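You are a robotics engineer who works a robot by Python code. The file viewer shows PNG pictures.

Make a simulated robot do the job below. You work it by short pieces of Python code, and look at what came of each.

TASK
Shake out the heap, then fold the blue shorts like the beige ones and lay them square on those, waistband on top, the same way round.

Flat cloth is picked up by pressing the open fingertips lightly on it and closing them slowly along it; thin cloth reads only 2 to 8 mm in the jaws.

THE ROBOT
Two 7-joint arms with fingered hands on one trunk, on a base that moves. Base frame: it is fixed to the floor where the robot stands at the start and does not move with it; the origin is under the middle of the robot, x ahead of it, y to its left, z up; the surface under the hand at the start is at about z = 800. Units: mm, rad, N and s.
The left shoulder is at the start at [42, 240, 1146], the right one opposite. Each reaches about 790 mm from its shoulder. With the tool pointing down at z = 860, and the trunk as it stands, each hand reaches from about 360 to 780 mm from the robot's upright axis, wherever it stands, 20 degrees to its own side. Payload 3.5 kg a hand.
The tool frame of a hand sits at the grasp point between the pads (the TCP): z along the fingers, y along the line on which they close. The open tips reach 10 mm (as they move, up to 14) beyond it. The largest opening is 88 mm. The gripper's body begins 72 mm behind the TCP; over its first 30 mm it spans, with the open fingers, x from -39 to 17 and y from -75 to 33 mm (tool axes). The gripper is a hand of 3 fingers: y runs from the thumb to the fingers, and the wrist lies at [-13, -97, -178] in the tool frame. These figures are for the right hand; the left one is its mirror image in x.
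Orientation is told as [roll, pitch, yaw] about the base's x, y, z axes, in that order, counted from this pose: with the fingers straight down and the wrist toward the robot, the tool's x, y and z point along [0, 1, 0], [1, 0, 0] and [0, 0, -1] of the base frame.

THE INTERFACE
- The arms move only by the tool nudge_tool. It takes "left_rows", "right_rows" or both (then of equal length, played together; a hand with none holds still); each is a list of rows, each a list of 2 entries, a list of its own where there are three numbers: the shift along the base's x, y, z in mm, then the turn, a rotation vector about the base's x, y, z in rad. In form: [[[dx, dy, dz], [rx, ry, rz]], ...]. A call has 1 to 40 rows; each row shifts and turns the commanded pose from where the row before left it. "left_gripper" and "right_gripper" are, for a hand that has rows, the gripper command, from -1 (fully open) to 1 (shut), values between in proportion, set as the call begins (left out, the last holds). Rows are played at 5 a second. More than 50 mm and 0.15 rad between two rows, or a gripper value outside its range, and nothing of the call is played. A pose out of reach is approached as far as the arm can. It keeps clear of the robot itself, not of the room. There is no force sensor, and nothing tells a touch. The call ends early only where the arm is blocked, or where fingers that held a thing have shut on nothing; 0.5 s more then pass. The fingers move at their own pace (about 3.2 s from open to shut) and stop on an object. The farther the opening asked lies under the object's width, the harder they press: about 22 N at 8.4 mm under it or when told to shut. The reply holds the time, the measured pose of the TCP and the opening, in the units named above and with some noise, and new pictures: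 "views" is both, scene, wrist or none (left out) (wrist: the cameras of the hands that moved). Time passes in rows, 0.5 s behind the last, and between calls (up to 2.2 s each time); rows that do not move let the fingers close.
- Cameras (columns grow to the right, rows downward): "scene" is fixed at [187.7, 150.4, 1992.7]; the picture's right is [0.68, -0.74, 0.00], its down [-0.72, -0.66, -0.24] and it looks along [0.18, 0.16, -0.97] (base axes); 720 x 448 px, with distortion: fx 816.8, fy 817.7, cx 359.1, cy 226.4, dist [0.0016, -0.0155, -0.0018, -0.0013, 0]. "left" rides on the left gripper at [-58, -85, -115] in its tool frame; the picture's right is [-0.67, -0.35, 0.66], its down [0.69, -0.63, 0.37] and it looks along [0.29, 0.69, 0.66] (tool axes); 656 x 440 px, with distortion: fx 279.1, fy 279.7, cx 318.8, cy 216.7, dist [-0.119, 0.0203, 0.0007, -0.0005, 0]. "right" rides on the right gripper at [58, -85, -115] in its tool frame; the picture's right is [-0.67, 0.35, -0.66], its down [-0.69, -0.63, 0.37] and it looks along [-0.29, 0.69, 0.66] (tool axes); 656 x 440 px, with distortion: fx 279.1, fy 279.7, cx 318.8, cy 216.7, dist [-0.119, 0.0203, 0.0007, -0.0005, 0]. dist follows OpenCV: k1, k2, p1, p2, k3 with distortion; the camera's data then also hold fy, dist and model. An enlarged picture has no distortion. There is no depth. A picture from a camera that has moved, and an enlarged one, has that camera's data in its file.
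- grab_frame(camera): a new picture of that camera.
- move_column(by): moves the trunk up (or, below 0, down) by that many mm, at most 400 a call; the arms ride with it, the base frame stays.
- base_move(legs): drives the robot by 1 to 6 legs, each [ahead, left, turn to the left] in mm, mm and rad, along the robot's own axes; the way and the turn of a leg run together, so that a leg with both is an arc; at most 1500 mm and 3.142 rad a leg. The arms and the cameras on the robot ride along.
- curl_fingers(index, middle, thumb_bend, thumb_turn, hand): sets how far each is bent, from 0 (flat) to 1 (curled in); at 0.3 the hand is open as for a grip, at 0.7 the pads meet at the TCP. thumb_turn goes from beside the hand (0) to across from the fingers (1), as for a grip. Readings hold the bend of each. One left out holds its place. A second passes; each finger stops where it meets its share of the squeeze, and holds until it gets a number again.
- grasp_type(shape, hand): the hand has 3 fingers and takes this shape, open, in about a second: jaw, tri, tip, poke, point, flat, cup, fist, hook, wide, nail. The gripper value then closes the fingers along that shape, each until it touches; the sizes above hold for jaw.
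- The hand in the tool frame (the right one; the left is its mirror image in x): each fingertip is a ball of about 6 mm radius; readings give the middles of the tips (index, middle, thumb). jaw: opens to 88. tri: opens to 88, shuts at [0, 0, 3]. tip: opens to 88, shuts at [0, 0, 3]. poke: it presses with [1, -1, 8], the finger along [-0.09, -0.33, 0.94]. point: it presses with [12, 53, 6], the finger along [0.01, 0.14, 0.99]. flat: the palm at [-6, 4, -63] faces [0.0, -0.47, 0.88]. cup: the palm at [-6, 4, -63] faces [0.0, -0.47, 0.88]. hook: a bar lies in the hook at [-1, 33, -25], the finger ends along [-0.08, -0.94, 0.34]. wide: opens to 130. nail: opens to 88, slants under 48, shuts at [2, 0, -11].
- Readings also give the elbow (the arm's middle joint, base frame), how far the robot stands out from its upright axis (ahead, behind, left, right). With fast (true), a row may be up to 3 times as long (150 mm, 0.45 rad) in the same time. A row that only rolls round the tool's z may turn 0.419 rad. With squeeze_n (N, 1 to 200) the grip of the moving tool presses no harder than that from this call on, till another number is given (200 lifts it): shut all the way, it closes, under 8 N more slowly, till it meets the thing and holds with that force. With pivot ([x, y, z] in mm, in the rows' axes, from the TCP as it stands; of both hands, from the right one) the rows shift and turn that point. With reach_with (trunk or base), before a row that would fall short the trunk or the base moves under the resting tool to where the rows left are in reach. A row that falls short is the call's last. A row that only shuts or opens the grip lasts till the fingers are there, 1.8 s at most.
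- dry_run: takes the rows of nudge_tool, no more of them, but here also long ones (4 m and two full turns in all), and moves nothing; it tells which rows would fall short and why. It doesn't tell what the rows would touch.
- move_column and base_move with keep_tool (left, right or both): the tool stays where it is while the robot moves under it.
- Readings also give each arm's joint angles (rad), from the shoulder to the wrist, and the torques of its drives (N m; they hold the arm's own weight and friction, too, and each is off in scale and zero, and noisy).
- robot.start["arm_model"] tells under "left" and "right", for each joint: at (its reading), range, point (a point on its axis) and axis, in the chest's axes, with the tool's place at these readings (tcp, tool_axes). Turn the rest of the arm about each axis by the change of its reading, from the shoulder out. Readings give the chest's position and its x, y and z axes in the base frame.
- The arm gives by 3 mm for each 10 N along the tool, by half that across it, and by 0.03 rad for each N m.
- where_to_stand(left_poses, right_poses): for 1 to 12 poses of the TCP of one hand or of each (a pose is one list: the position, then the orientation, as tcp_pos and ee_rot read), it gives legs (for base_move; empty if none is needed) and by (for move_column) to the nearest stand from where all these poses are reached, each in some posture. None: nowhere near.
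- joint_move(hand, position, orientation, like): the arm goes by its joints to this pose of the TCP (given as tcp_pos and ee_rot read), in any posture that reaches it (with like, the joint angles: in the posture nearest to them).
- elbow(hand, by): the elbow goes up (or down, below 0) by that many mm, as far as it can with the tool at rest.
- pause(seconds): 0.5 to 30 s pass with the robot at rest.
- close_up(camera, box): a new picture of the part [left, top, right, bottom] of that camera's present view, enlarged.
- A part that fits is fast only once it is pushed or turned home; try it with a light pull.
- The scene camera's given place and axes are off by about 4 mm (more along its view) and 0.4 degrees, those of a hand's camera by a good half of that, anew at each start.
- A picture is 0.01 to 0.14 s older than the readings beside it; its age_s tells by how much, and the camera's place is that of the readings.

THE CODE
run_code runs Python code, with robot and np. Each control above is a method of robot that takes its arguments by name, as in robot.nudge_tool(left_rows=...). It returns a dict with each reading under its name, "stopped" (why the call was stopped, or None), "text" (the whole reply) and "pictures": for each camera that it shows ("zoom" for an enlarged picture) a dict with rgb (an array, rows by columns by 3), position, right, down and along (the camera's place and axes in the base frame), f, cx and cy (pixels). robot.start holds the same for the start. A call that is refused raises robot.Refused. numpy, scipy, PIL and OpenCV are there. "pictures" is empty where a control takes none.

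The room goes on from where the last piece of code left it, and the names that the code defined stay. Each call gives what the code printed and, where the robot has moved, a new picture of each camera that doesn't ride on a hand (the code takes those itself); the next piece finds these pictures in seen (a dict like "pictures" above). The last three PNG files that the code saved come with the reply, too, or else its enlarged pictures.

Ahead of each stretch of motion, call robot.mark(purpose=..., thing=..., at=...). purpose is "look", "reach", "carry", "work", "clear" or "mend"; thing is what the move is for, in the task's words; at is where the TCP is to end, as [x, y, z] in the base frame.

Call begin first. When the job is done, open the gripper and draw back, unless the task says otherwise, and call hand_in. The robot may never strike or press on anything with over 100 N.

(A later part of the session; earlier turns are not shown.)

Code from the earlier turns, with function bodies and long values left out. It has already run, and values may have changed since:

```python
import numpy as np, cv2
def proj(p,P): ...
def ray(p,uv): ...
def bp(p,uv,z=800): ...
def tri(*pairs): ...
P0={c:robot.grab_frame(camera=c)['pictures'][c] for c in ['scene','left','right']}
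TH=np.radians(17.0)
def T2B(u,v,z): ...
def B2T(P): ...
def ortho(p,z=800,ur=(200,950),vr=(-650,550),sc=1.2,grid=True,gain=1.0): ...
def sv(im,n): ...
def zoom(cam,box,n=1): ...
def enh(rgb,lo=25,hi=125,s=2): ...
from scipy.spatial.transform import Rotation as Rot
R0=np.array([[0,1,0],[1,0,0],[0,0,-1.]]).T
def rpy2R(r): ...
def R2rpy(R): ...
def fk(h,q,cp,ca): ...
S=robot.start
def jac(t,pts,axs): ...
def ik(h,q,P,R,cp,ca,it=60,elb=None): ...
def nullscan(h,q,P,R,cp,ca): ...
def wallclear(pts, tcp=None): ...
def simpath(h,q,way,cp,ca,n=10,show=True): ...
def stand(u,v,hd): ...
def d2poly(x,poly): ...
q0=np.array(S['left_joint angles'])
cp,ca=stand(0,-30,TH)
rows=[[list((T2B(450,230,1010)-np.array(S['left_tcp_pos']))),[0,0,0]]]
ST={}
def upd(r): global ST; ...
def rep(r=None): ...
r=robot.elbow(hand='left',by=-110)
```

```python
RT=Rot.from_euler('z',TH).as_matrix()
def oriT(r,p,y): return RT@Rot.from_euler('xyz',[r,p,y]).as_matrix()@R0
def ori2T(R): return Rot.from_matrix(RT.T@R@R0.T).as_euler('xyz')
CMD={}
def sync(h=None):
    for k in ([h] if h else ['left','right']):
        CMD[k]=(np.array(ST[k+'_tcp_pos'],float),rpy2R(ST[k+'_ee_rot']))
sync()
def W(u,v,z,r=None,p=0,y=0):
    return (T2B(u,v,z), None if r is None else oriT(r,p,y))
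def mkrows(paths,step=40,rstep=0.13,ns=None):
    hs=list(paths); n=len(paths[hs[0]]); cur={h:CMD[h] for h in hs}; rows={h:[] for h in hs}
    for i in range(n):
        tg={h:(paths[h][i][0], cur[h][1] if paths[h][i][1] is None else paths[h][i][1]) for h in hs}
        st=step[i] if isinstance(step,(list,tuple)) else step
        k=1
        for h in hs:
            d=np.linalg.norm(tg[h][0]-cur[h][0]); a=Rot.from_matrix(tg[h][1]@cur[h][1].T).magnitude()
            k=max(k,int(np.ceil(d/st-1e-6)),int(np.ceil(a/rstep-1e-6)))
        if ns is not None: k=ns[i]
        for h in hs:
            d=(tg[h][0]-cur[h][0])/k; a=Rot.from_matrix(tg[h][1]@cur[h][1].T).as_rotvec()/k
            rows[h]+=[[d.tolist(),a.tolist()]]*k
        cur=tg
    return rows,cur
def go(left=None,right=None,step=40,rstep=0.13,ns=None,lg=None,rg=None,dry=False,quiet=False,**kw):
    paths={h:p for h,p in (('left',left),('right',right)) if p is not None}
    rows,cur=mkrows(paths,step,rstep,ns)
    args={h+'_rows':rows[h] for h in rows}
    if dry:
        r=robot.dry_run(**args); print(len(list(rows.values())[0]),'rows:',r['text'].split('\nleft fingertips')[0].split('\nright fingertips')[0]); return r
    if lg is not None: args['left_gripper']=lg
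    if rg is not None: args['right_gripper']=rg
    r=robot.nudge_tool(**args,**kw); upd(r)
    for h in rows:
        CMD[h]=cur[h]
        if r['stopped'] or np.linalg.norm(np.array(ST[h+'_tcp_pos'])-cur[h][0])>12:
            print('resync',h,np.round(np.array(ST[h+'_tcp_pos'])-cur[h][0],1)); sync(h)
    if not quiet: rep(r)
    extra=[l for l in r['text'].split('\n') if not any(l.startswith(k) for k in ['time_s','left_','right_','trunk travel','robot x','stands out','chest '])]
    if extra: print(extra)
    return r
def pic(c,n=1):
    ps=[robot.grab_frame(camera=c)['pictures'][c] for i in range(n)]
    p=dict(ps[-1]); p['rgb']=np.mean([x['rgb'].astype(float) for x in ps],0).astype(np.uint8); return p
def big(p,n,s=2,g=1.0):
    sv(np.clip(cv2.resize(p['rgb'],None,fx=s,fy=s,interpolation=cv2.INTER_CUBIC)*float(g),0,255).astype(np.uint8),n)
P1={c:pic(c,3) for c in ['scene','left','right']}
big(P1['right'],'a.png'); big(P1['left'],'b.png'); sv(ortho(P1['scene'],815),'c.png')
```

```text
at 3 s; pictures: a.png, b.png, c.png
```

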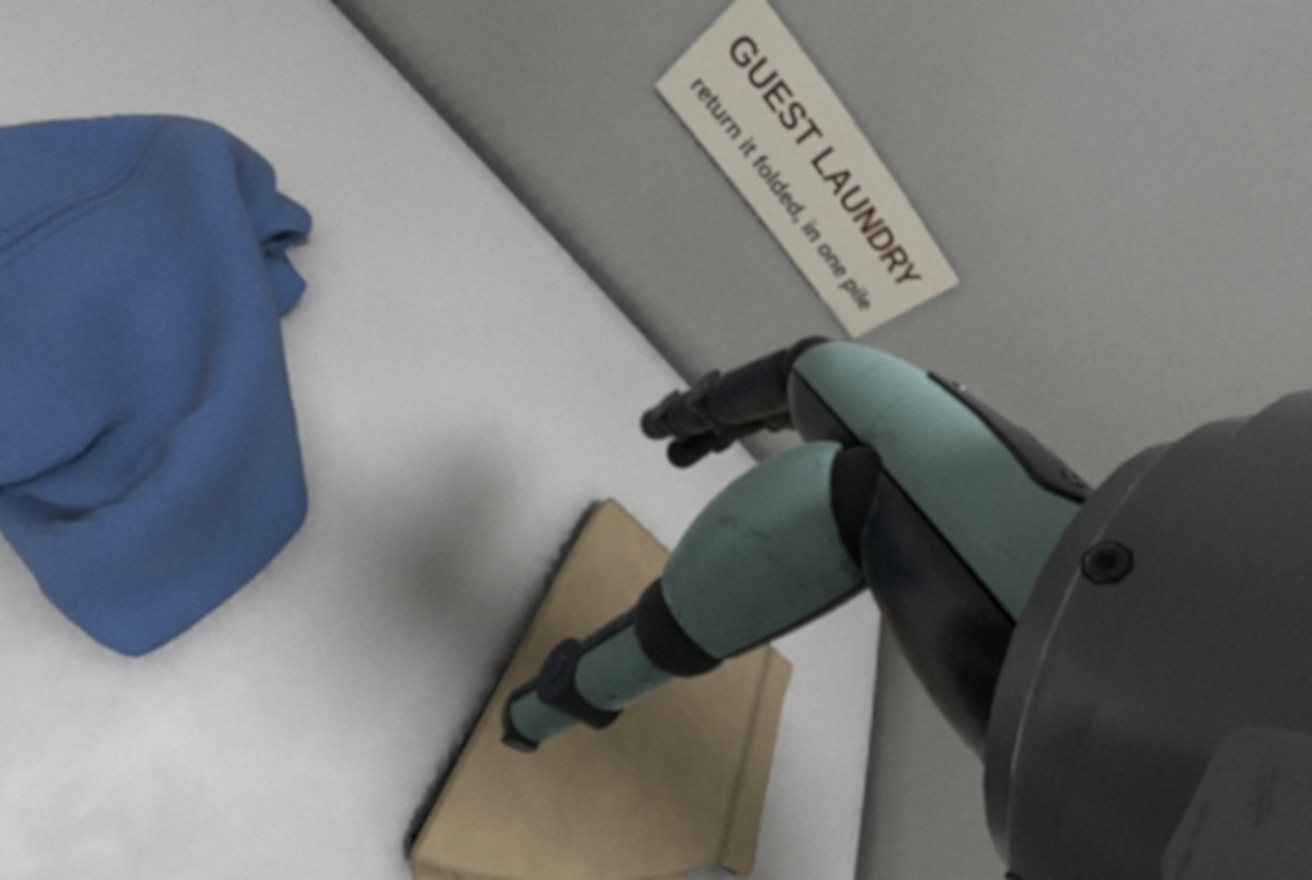

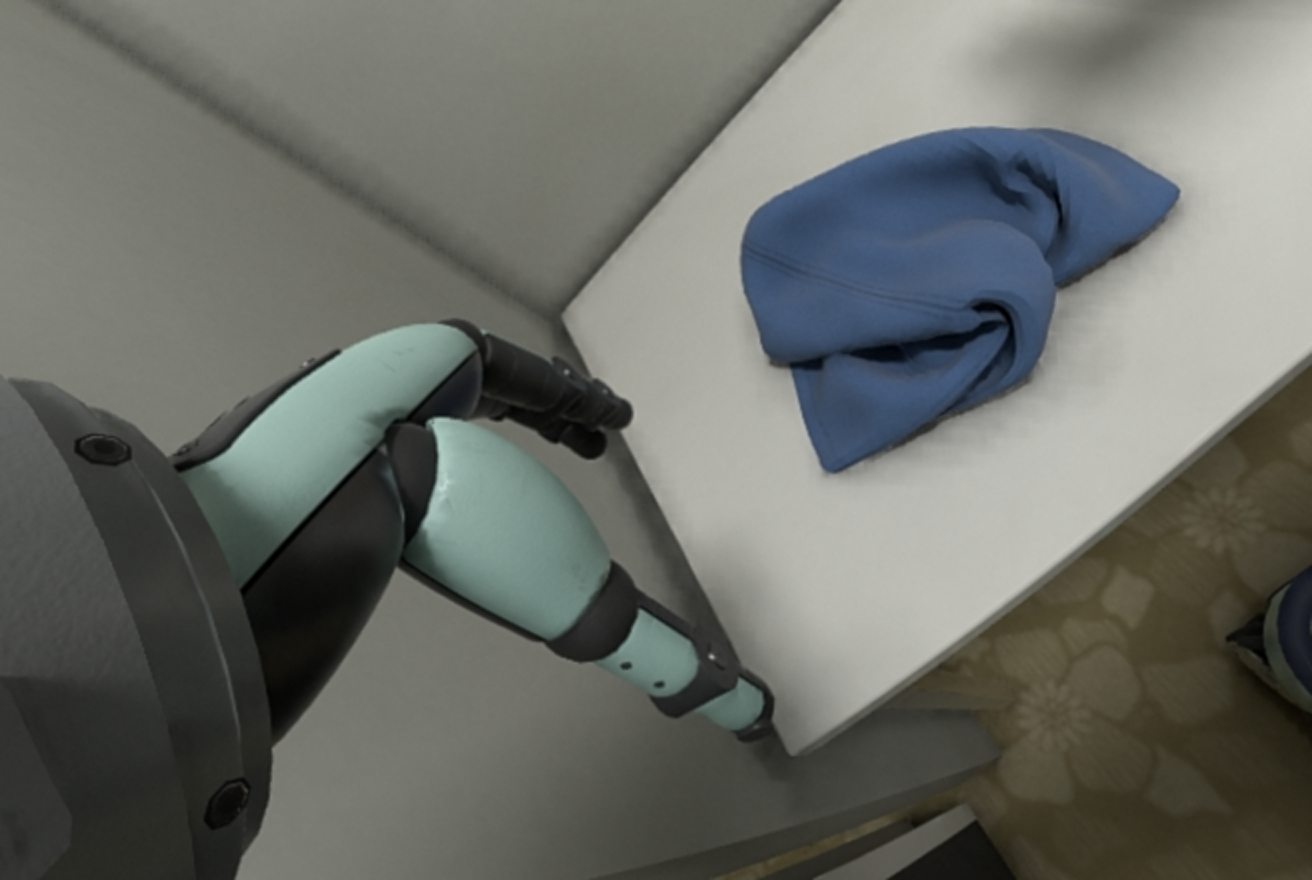

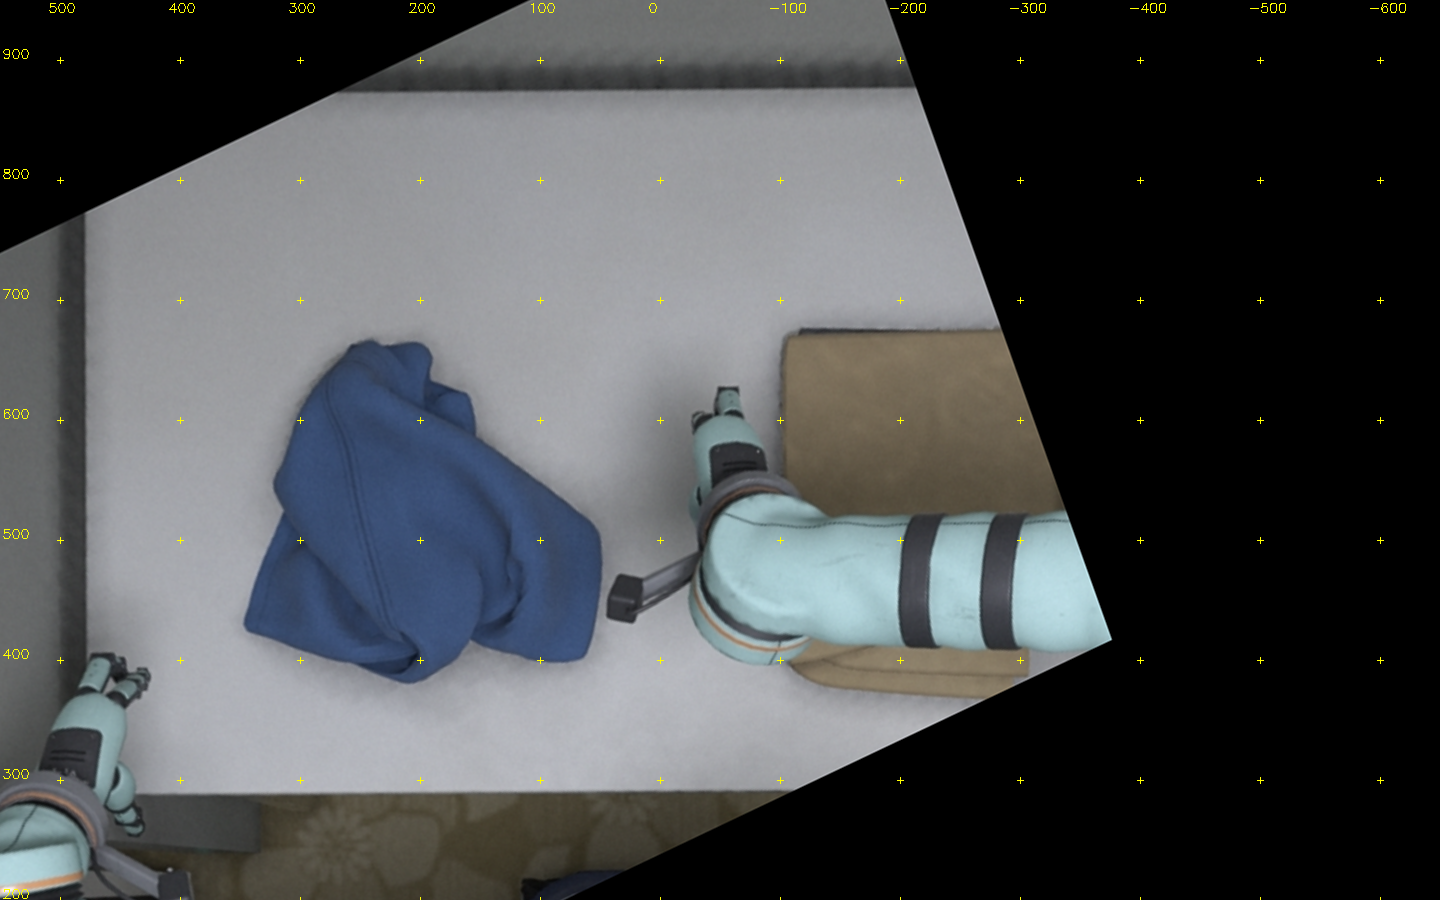

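```python
def triT(*a):
    X,e=tri(*a); return np.round(B2T(X),1),e
print('far-left',triT((P0['right'],(238,181)),(P1['right'],(304,250))))
print('near-left',triT((P0['right'],(159,382)),(P1['right'],(207,429))))
print('waist near',triT((P0['right'],(347.5,352)),(P1['right'],(375,437))))
for z in (815,825,835): print('waist far',B2T(bp(P1['right'],(396,332),z)))
print('blue near right corner',triT((P1['right'],(68,327)),(P1['left'],(589,95)),(P1['scene'],(428,322))))
print('hem corner',triT((P0['left'],(429,332)),(P1['left'],(416,235))))
print('table corner', [np.round(B2T(bp(P1['left'],uv,800))) for uv in [(398,377),(282,157)]])
go(left=[W(440,245,1015,0,0,-0.15)],step=35)
```

```text
far-left (array([ 673.3, -107.7,  821.1]), [1.3, 1.3])
near-left (array([ 398. , -107.3,  820.7]), [1.3, 1.3])
waist near (array([ 488.3, -370.1,  822.7]), [0.4, 0.4])
waist far [ 683.4143454  -376.89131836  815.        ]
waist far [ 675.15703347 -364.77393523  825.        ]
waist far [ 666.89972155 -352.65655211  835.        ]
blue near right corner (array([408.7,  66.8, 807.5]), [1.3, 5.0, 6.3])
hem corner (array([438.2, 354. , 808.4]), [0.5, 0.5])
table corner [array([300., 491., 800.]), array([894., 487., 800.])]
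left tcp [ 439.6  243.9 1016.1] rot [0.003 0.    0.148] w 87.8 elb [203. 418. 994.] clr 95 q [ 0.57  0.92  0.12  2.31  1.86 -2.37  1.44]
right tcp [ 480.6  -13.2 1047.7] rot [0.002 0.003 0.293] w 87.8 elb [ 325. -285. 1340.] clr 273 q [ 2.3   0.62 -1.8   1.85 -2.09  1.35 -1.75]
t 5.1 base [  6. -44.] 0.297 chest [  20.  -45. 1146.]
["left joints allow a turn about the tool's z of: [1.745, -1.047]"]
at 5 s; pictures: scene
```

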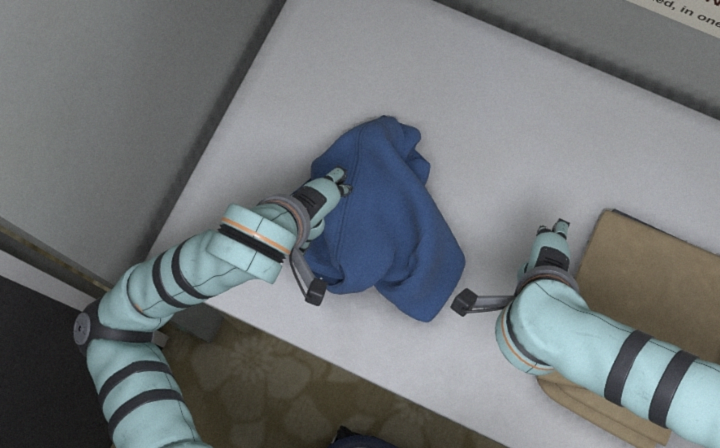

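```python
P2=pic('left',2)
go(left=[W(620,240,925,0,0,0)],step=40)
P3=pic('left',3); big(P3,'a.png',g=1.4); big(P2,'b.png',g=1.4)
```

```text
left tcp [619.5 239.4 925.8] rot [0.    0.002 0.298] w 87.8 elb [279. 312. 961.] clr 187 q [ 0.81  0.54 -0.04  1.59  1.06 -1.9   0.87]
right tcp [ 480.7  -13.1 1047.7] rot [0.    0.003 0.293] w 87.8 elb [ 325. -285. 1341.] clr 273 q [ 2.3   0.62 -1.8   1.85 -2.09  1.35 -1.75]
t 7.4 base [  6. -44.] 0.297 chest [  20.  -45. 1146.]
["left joints allow a turn about the tool's z of: [1.745, -2.094]"]
at 7 s; pictures: scene, a.png, b.png
```

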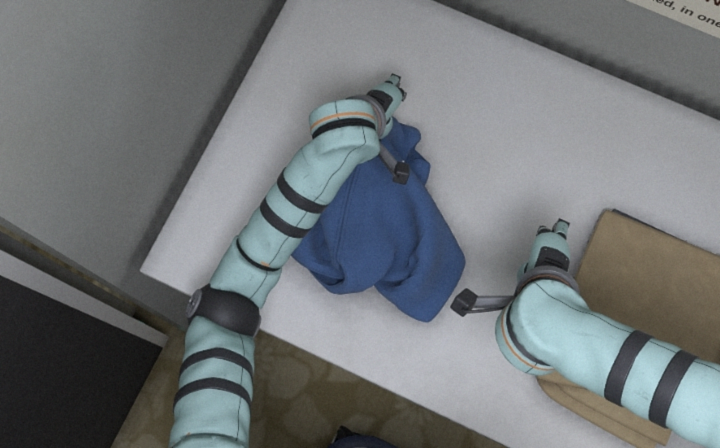

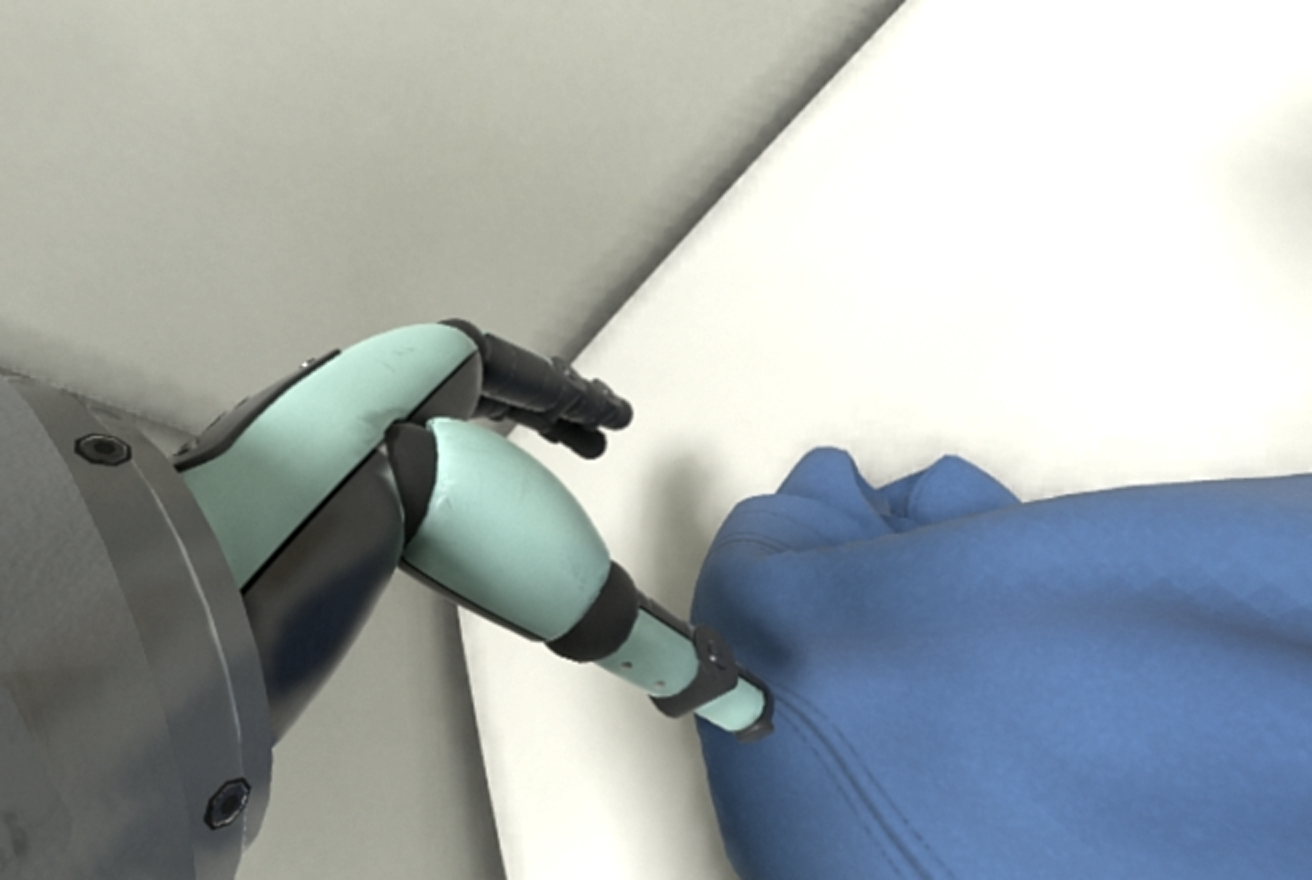

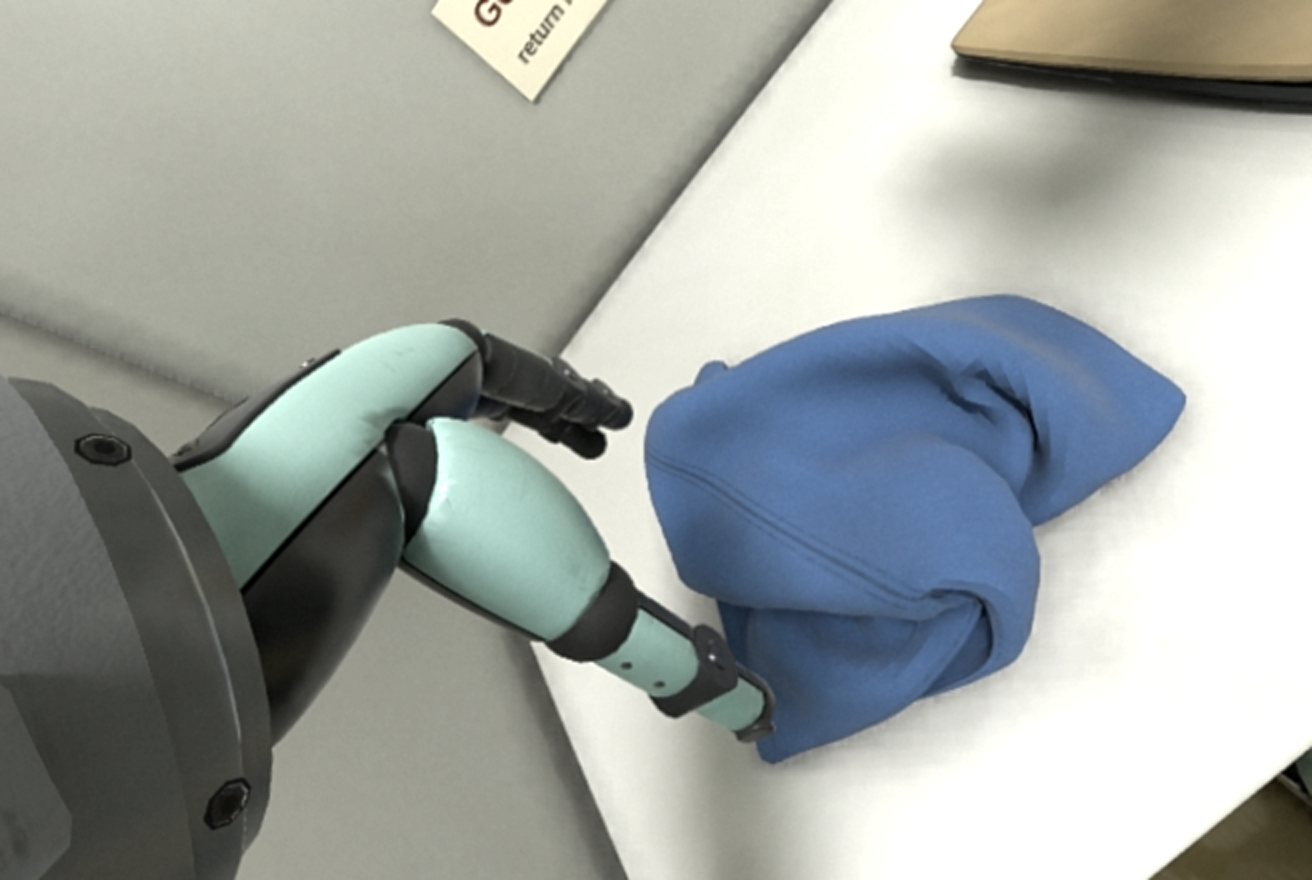

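```python
print(triT((P3,(415,225)),(P0['right'],(20,58))), triT((P3,(475,229)),(P0['right'],(27,96))))
go(left=[W(640,245,880),W(640,245,830)],step=[30,17])
r=go(left=[W(640,245,830)],ns=[10],lg=1)
P4=pic('left',2); big(P4,'a.png',g=1.4)
```

```text
(array([676. , 201.6, 806.6]), [2.0, 2.0]) (array([637.3, 166.6, 800.2]), [2.1, 2.1])
left tcp [639.  243.9 831.4] rot [0.    0.004 0.298] w 87.8 elb [265. 305. 942.] clr 194 q [ 0.74  0.5  -0.12  1.37  0.86 -1.52  0.67]
right tcp [ 480.5  -13.3 1047.8] rot [0.002 0.003 0.293] w 87.8 elb [ 325. -285. 1341.] clr 272 q [ 2.3   0.62 -1.8   1.85 -2.09  1.35 -1.75]
t 8.9 base [  6. -44.] 0.297 chest [  20.  -46. 1146.]
["left joints allow a turn about the tool's z of: [1.222, -1.745]"]
left tcp [639.1 244.3 831.7] rot [0.    0.002 0.298] w 0.0 elb [265. 305. 942.] clr 194 q [ 0.74  0.5  -0.12  1.37  0.86 -1.51  0.67]
right tcp [ 480.4  -13.2 1047.8] rot [0.002 0.003 0.293] w 87.8 elb [ 325. -285. 1340.] clr 273 q [ 2.3   0.62 -1.8   1.85 -2.09  1.35 -1.75]
t 14.6 base [  6. -44.] 0.297 chest [  20.  -46. 1146.]
["left joints allow a turn about the tool's z of: [1.222, -1.745]"]
at 15 s; pictures: scene, a.png
```

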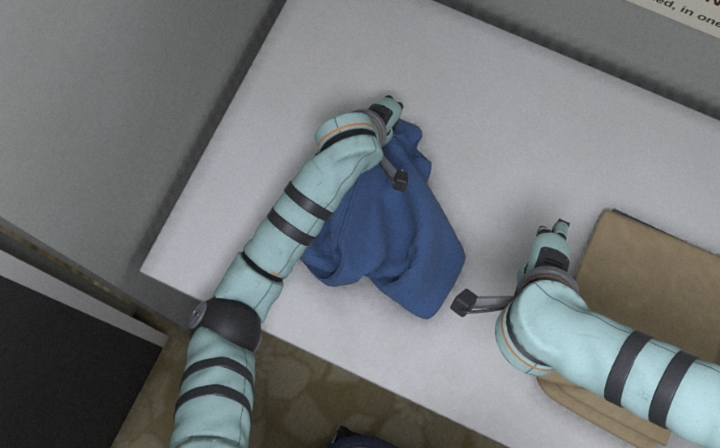

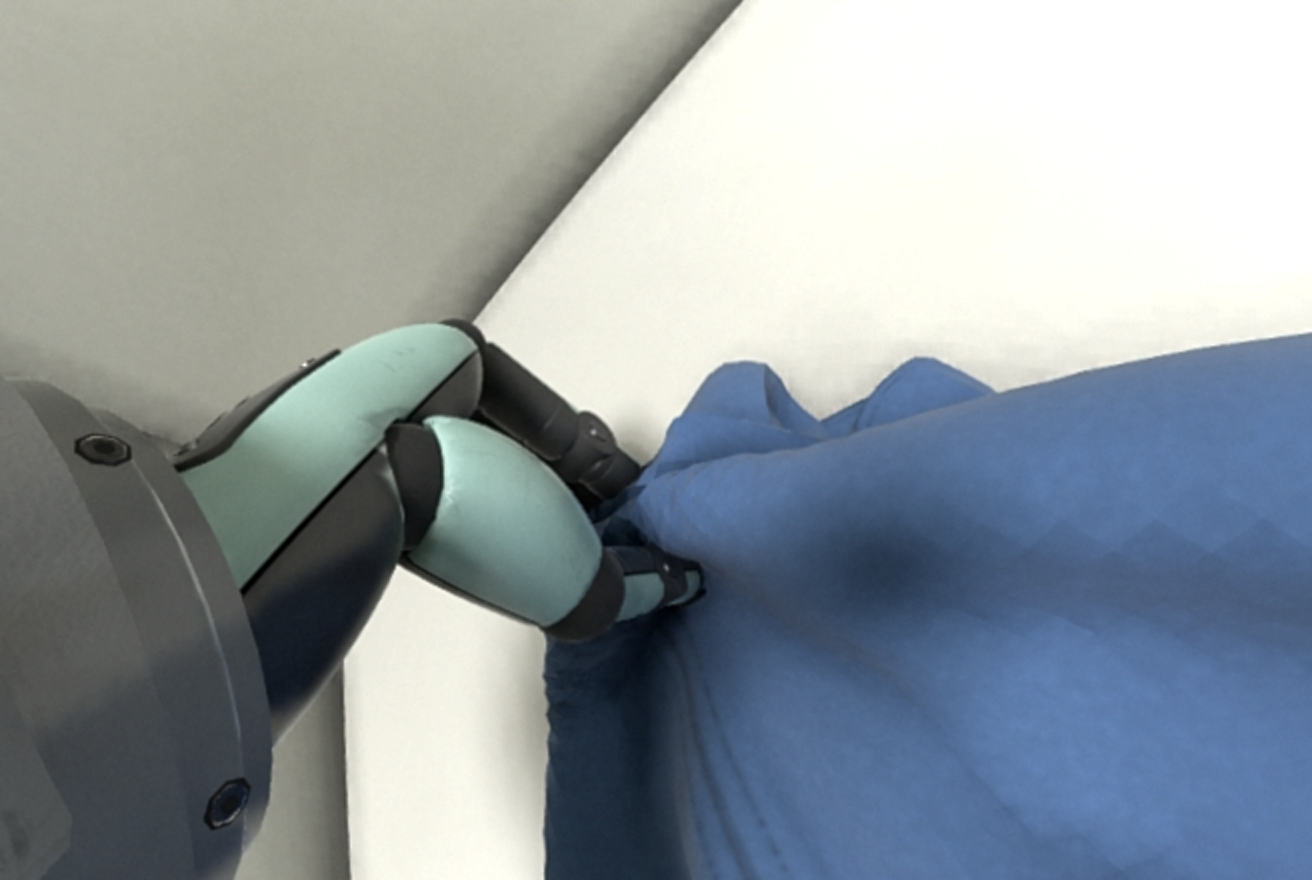

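```python
print(ST['left_bend'],ST['left_fingertips'])
robot.mark(purpose='work',thing='shake out the heap',at=list(T2B(540,200,1340)))
go(left=[W(630,240,880),W(610,230,980)],step=[20,30])
print(ST['left_bend'],ST['left_fingertips'])
big(pic('left'),'a.png',g=1.4); big(pic('right'),'b.png',g=1.4)
```

```text
[0.72, 0.72, 0.63, 1.0] [[-5.9, -1.9, 1.7], [10.1, -2.0, 3.1], [-0.1, -14.1, 2.8]]
left tcp [609.6 230.2 981.5] rot [0.    0.    0.298] w 0.0 elb [297. 308. 980.] clr 190 q [ 0.89  0.55 -0.    1.66  1.19 -2.14  1.02]
right tcp [ 480.7  -13.  1047.6] rot [0.    0.003 0.293] w 87.8 elb [ 325. -285. 1341.] clr 273 q [ 2.3   0.62 -1.8   1.85 -2.09  1.35 -1.75]
t 16.6 base [  6. -44.] 0.297 chest [  20.  -45. 1146.]
["left joints allow a turn about the tool's z of: [1.92, -2.094]"]
[0.72, 0.72, 0.63, 1.0] [[-5.9, -1.9, 1.7], [10.1, -2.0, 3.1], [0.3, -13.6, 2.4]]
at 18 s; pictures: scene, a.png, b.png
```

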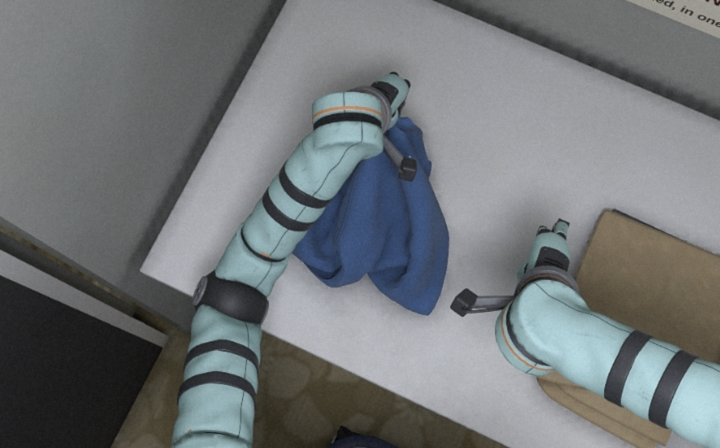

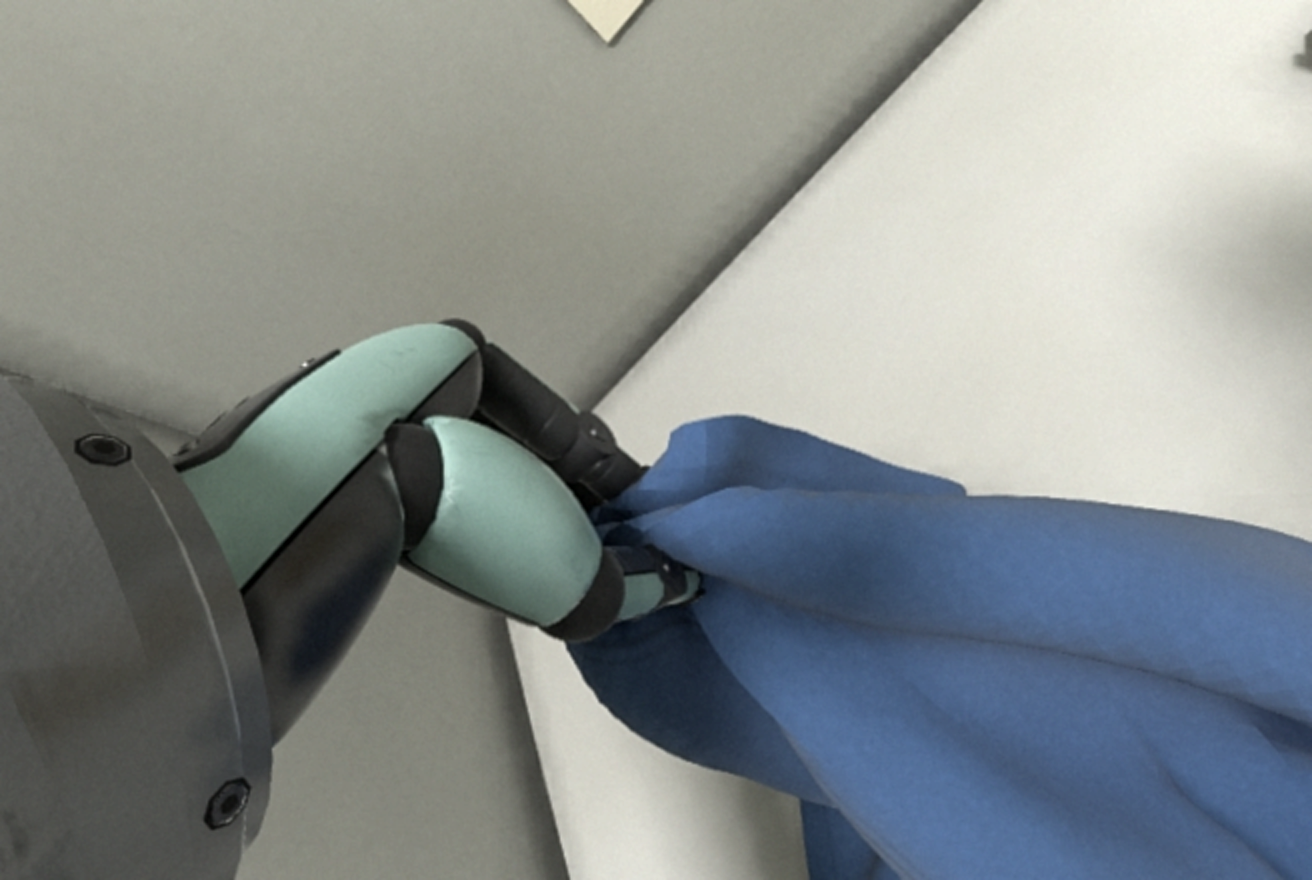

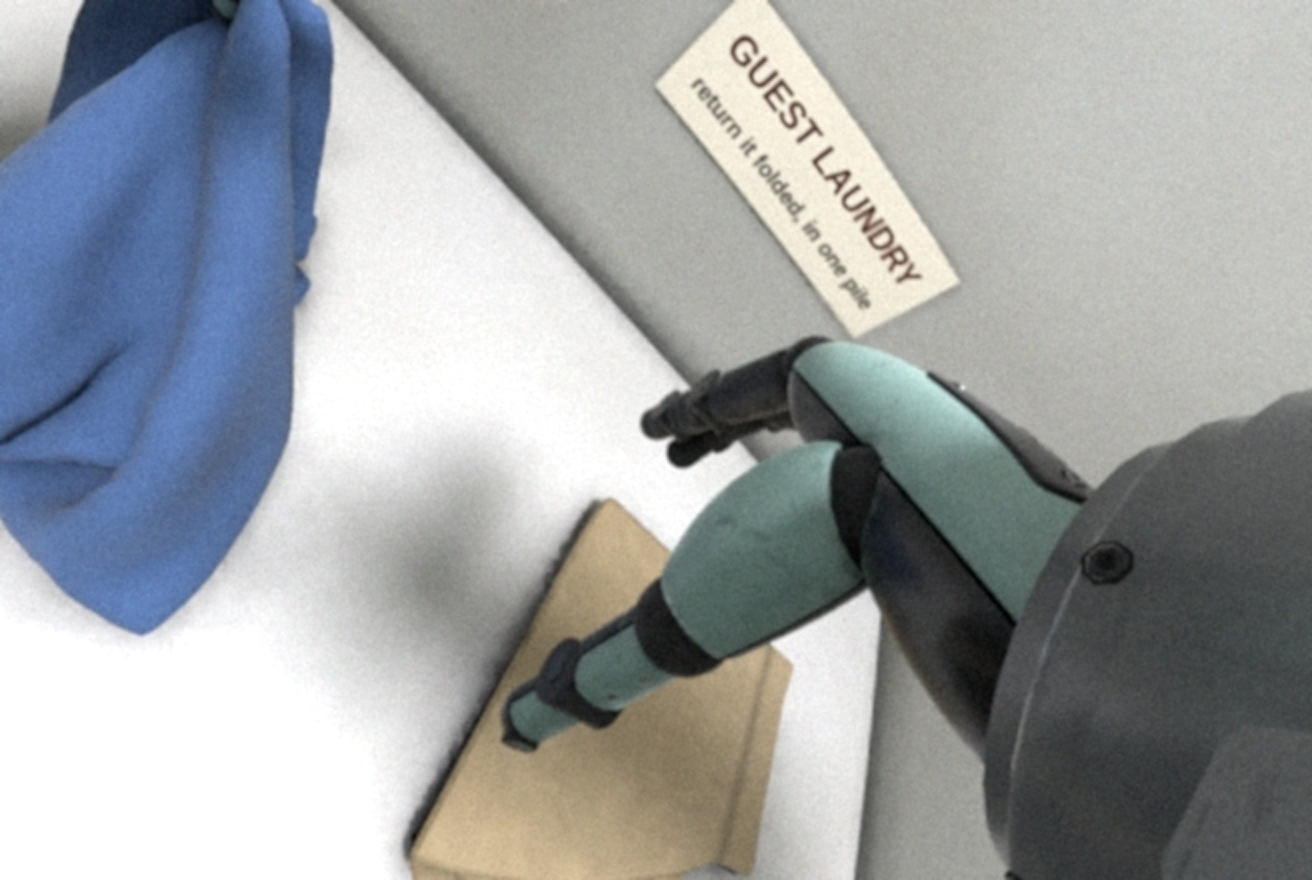

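```python
def sim(h,way,n=4,show=True):
    way=[(P,R if R is not None else CMD[h][1]) for P,R in way]
    return simpath(h,ST[h+'_joint angles'],way,ST['chest position'],ST['chest axes'],n,show)
Lw=[W(570,200,1170,0,-0.45,-0.4),W(540,170,1350,0,-0.8,-1.0)]
Rw=[W(450,-110,1080,0,-0.25,0.45),W(440,-130,1120,0,-0.5,0.9)]
sim('left',Lw); sim('right',Rw)
go(left=Lw,right=Rw,dry=True)
```

```text
[ 598.  222. 1032.] elb [300. 315. 986.] clr 183 e 0.0 [ 0.9   0.57  0.05  1.77  1.28 -2.15  0.98]
   [ 589.  215. 1078.] elb [304. 320. 997.] clr 178 e 0.0 [ 0.93  0.59  0.11  1.85  1.37 -2.14  0.93]
   [ 579.  207. 1124.] elb [ 310.  324. 1010.] clr 174 e 0.0 [ 0.97  0.61  0.17  1.9   1.46 -2.13  0.87]
   [ 570.  200. 1170.] elb [ 318.  325. 1025.] clr 173 e 0.0 [ 1.02  0.63  0.22  1.92  1.54 -2.1   0.8 ]
   [ 562.  193. 1215.] elb [ 329.  324. 1048.] clr 174 e 0.0 [ 1.1   0.65  0.28  1.86  1.68 -2.07  0.72]
   [ 555.  185. 1260.] elb [ 340.  320. 1073.] clr 171 e 0.0 [ 1.19  0.66  0.33  1.77  1.82 -2.05  0.63]
   [ 547.  177. 1305.] elb [ 350.  313. 1101.] clr 169 e 0.0 [ 1.3   0.66  0.37  1.65  1.94 -2.04  0.54]
   [ 540.  170. 1350.] elb [ 359.  303. 1133.] clr 157 e 0.0 [ 1.42  0.66  0.4   1.51  2.05 -2.04  0.45]
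   [ 471.  -38. 1058.] elb [ 318. -323. 1347.] clr 237 e 0.0 [ 2.31  0.74 -1.81  2.01 -2.19  1.27 -1.73]
   [ 464.  -62. 1065.] elb [ 306. -360. 1349.] clr 200 e 0.0 [ 2.32  0.87 -1.83  2.14 -2.29  1.19 -1.73]
   [ 457.  -86. 1073.] elb [ 290. -400. 1346.] clr 160 e 0.0 [ 2.31  1.01 -1.85  2.26 -2.38  1.11 -1.76]
   [ 450. -110. 1080.] elb [ 269. -440. 1338.] clr 120 e 0.0 [ 2.3   1.16 -1.87  2.35 -2.45  1.   -1.82]
   [ 447. -115. 1090.] elb [ 255. -464. 1328.] clr 96 e 0.0 [ 2.27  1.26 -1.86  2.38 -2.48  0.86 -1.86]
   [ 445. -120. 1100.] elb [ 240. -486. 1317.] clr 76 e 0.0 [ 2.24  1.35 -1.85  2.4  -2.47  0.7  -1.92]
   [ 443. -125. 1110.] elb [ 224. -503. 1309.] clr 65 e 0.0 [ 2.22  1.43 -1.86  2.39 -2.43  0.52 -1.98]
   [ 440. -130. 1120.] elb [ 210. -514. 1304.] clr 64 e 0.0 [ 2.23  1.49 -1.9   2.37 -2.35  0.32 -2.08]
11 rows: every row is in reach
at 18 s; pictures: scene
```

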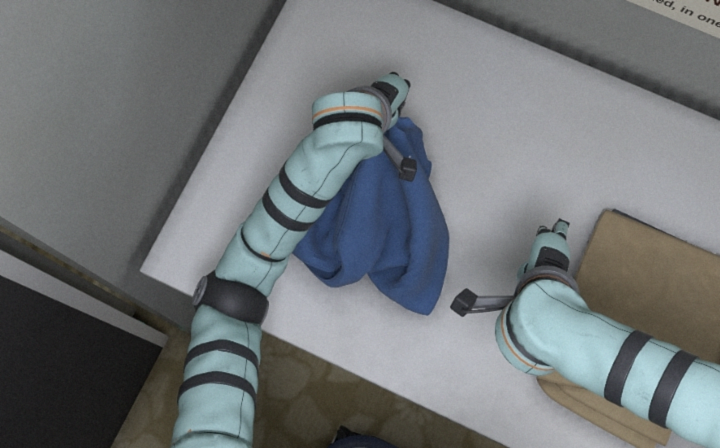

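```python
Lw=[W(570,215,1170,0,-0.45,-0.4),W(550,200,1350,0,-0.8,-1.0)]
Rw=[W(490,-40,1060,0,-0.15,0.35),W(500,-60,1080,0,-0.4,0.75)]
q,mc=sim('right',Rw,2); q,mc2=sim('left',Lw,4,False); print(mc,mc2)
if mc>95 and mc2>95:
    go(left=Lw,right=Rw,step=35)
    PL=pic('left'); PR=pic('right',2); big(PL,'a.png',g=1.4); big(PR,'b.png',g=1.4)
```

```text
[ 484.  -27. 1055.] elb [ 324. -318. 1340.] clr 242 e 0.0 [ 2.29  0.72 -1.81  1.95 -2.2   1.22 -1.78]
   [ 490.  -40. 1060.] elb [ 319. -351. 1335.] clr 209 e 0.0 [ 2.26  0.83 -1.82  2.03 -2.3   1.08 -1.83]
   [ 495.  -50. 1070.] elb [ 312. -394. 1321.] clr 166 e 0.0 [ 2.19  0.97 -1.81  2.11 -2.45  0.88 -1.85]
   [ 500.  -60. 1080.] elb [ 302. -433. 1300.] clr 127 e 0.0 [ 2.1   1.09 -1.78  2.14 -2.55  0.63 -1.88]
127.13405292409027 127.01484489170457
left tcp [ 548.5  198.1 1351.4] rot [ 0.002 -0.798 -0.702] w 0.0 elb [ 352.  316. 1144.] clr 132 q [ 1.43  0.71  0.41  1.42  2.09 -2.06  0.4 ]
right tcp [ 498.6  -60.  1080.9] rot [-0.003 -0.396  1.049] w 87.8 elb [ 298. -435. 1301.] clr 123 q [ 2.1   1.1  -1.76  2.15 -2.54  0.64 -1.91]
t 21.4 base [  6. -44.] 0.297 chest [  20.  -46. 1146.]
["left joints allow a turn about the tool's z of: [0.873, -2.618]", "right joints allow a turn about the tool's z of: [6.109, -3.316]"]
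at 22 s; pictures: scene, a.png, b.png
```

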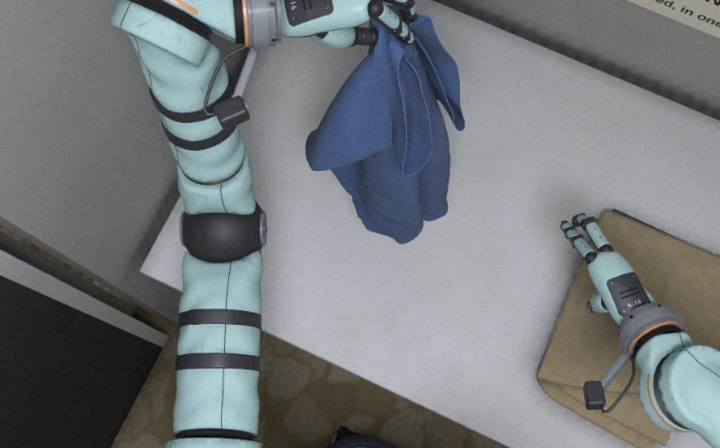

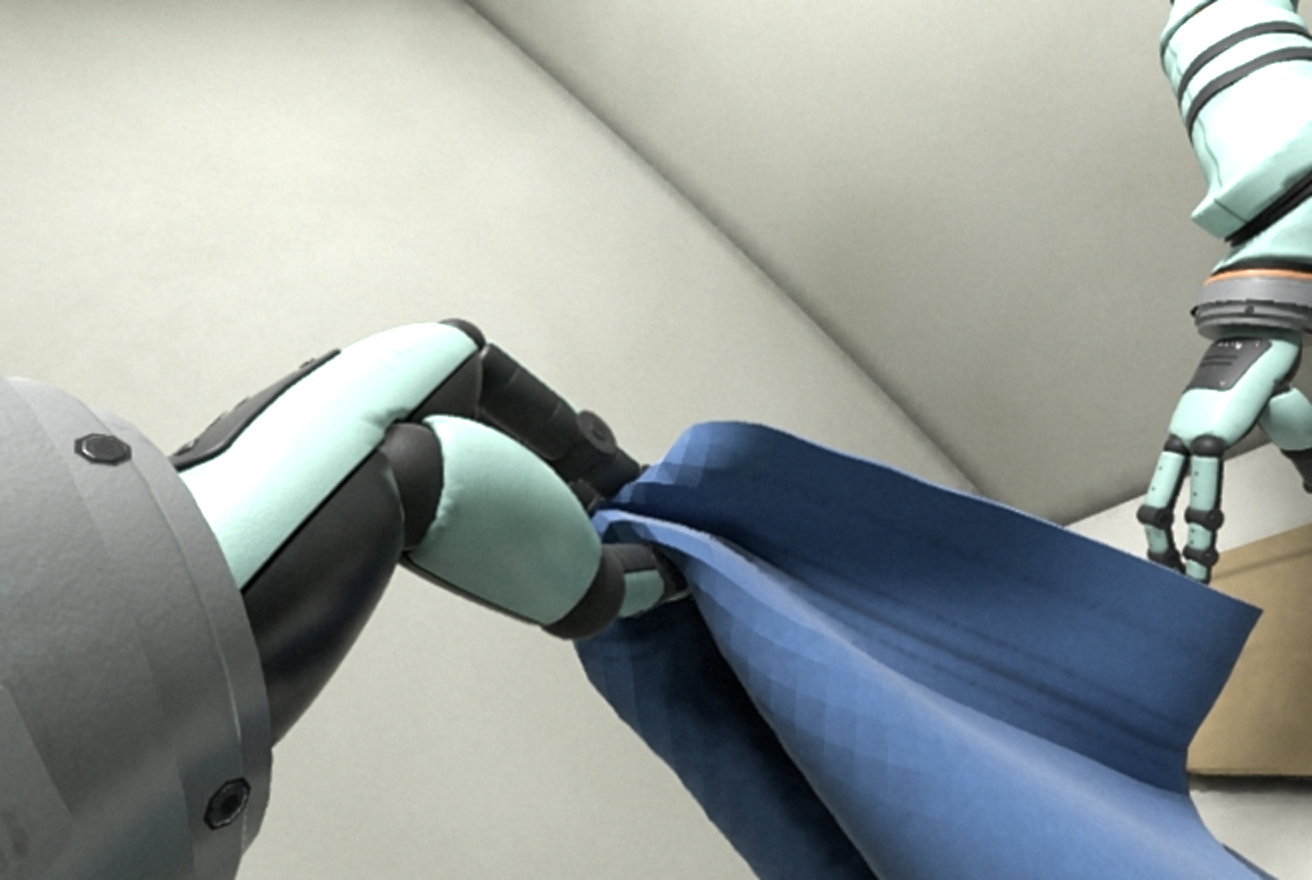

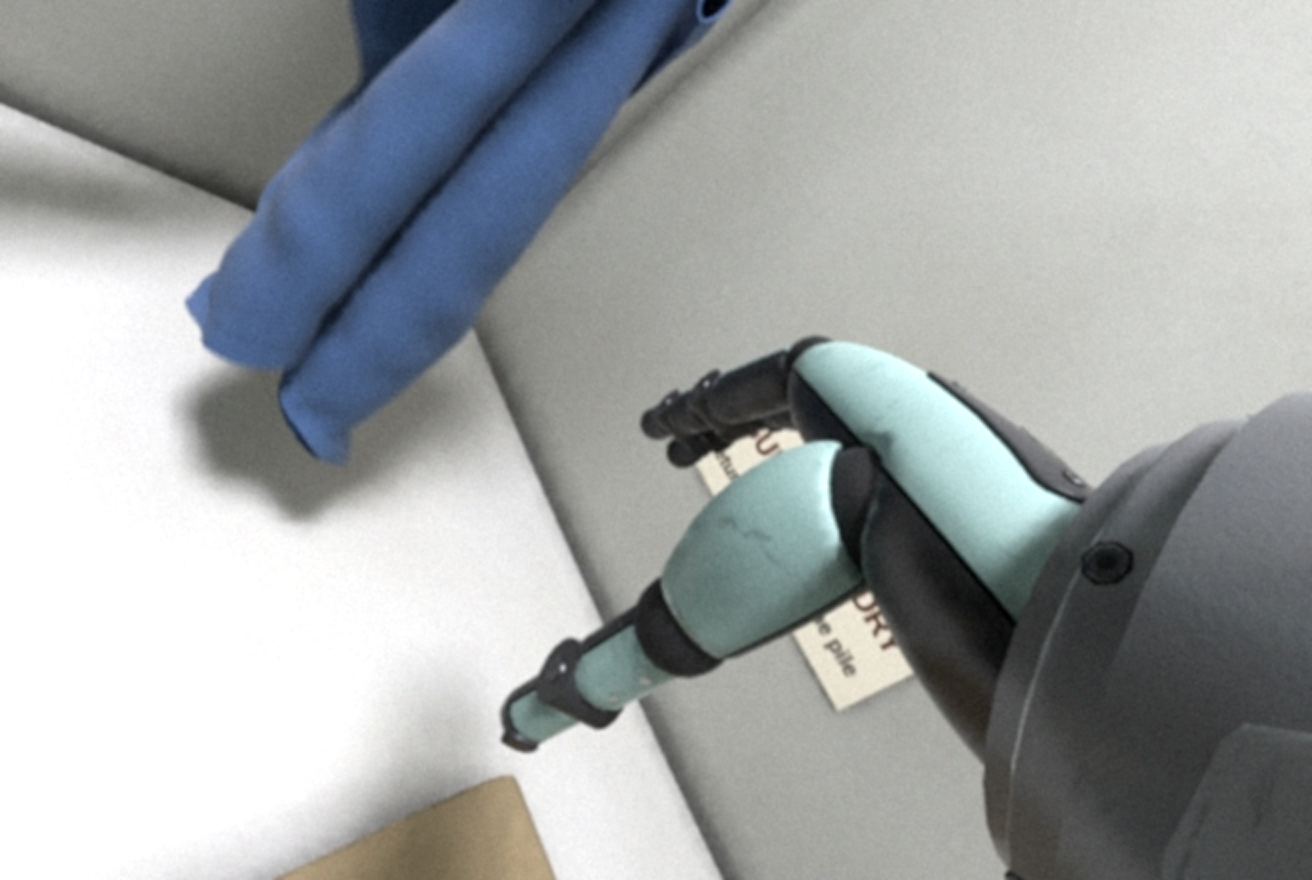

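```python
a=zoom('scene',[290,0,490,200],4); sv(enh(a['rgb'],10,150),'a.png'); ZA=a
b=zoom('left',[280,190,656,440],3); sv(enh(b['rgb'],0,140),'b.png'); ZB=b
c=zoom('right',[160,0,400,110],3); sv(enh(c['rgb'],0,140),'c.png'); ZC=c
```

```text
at 26 s; pictures: a.png, b.png, c.png
```

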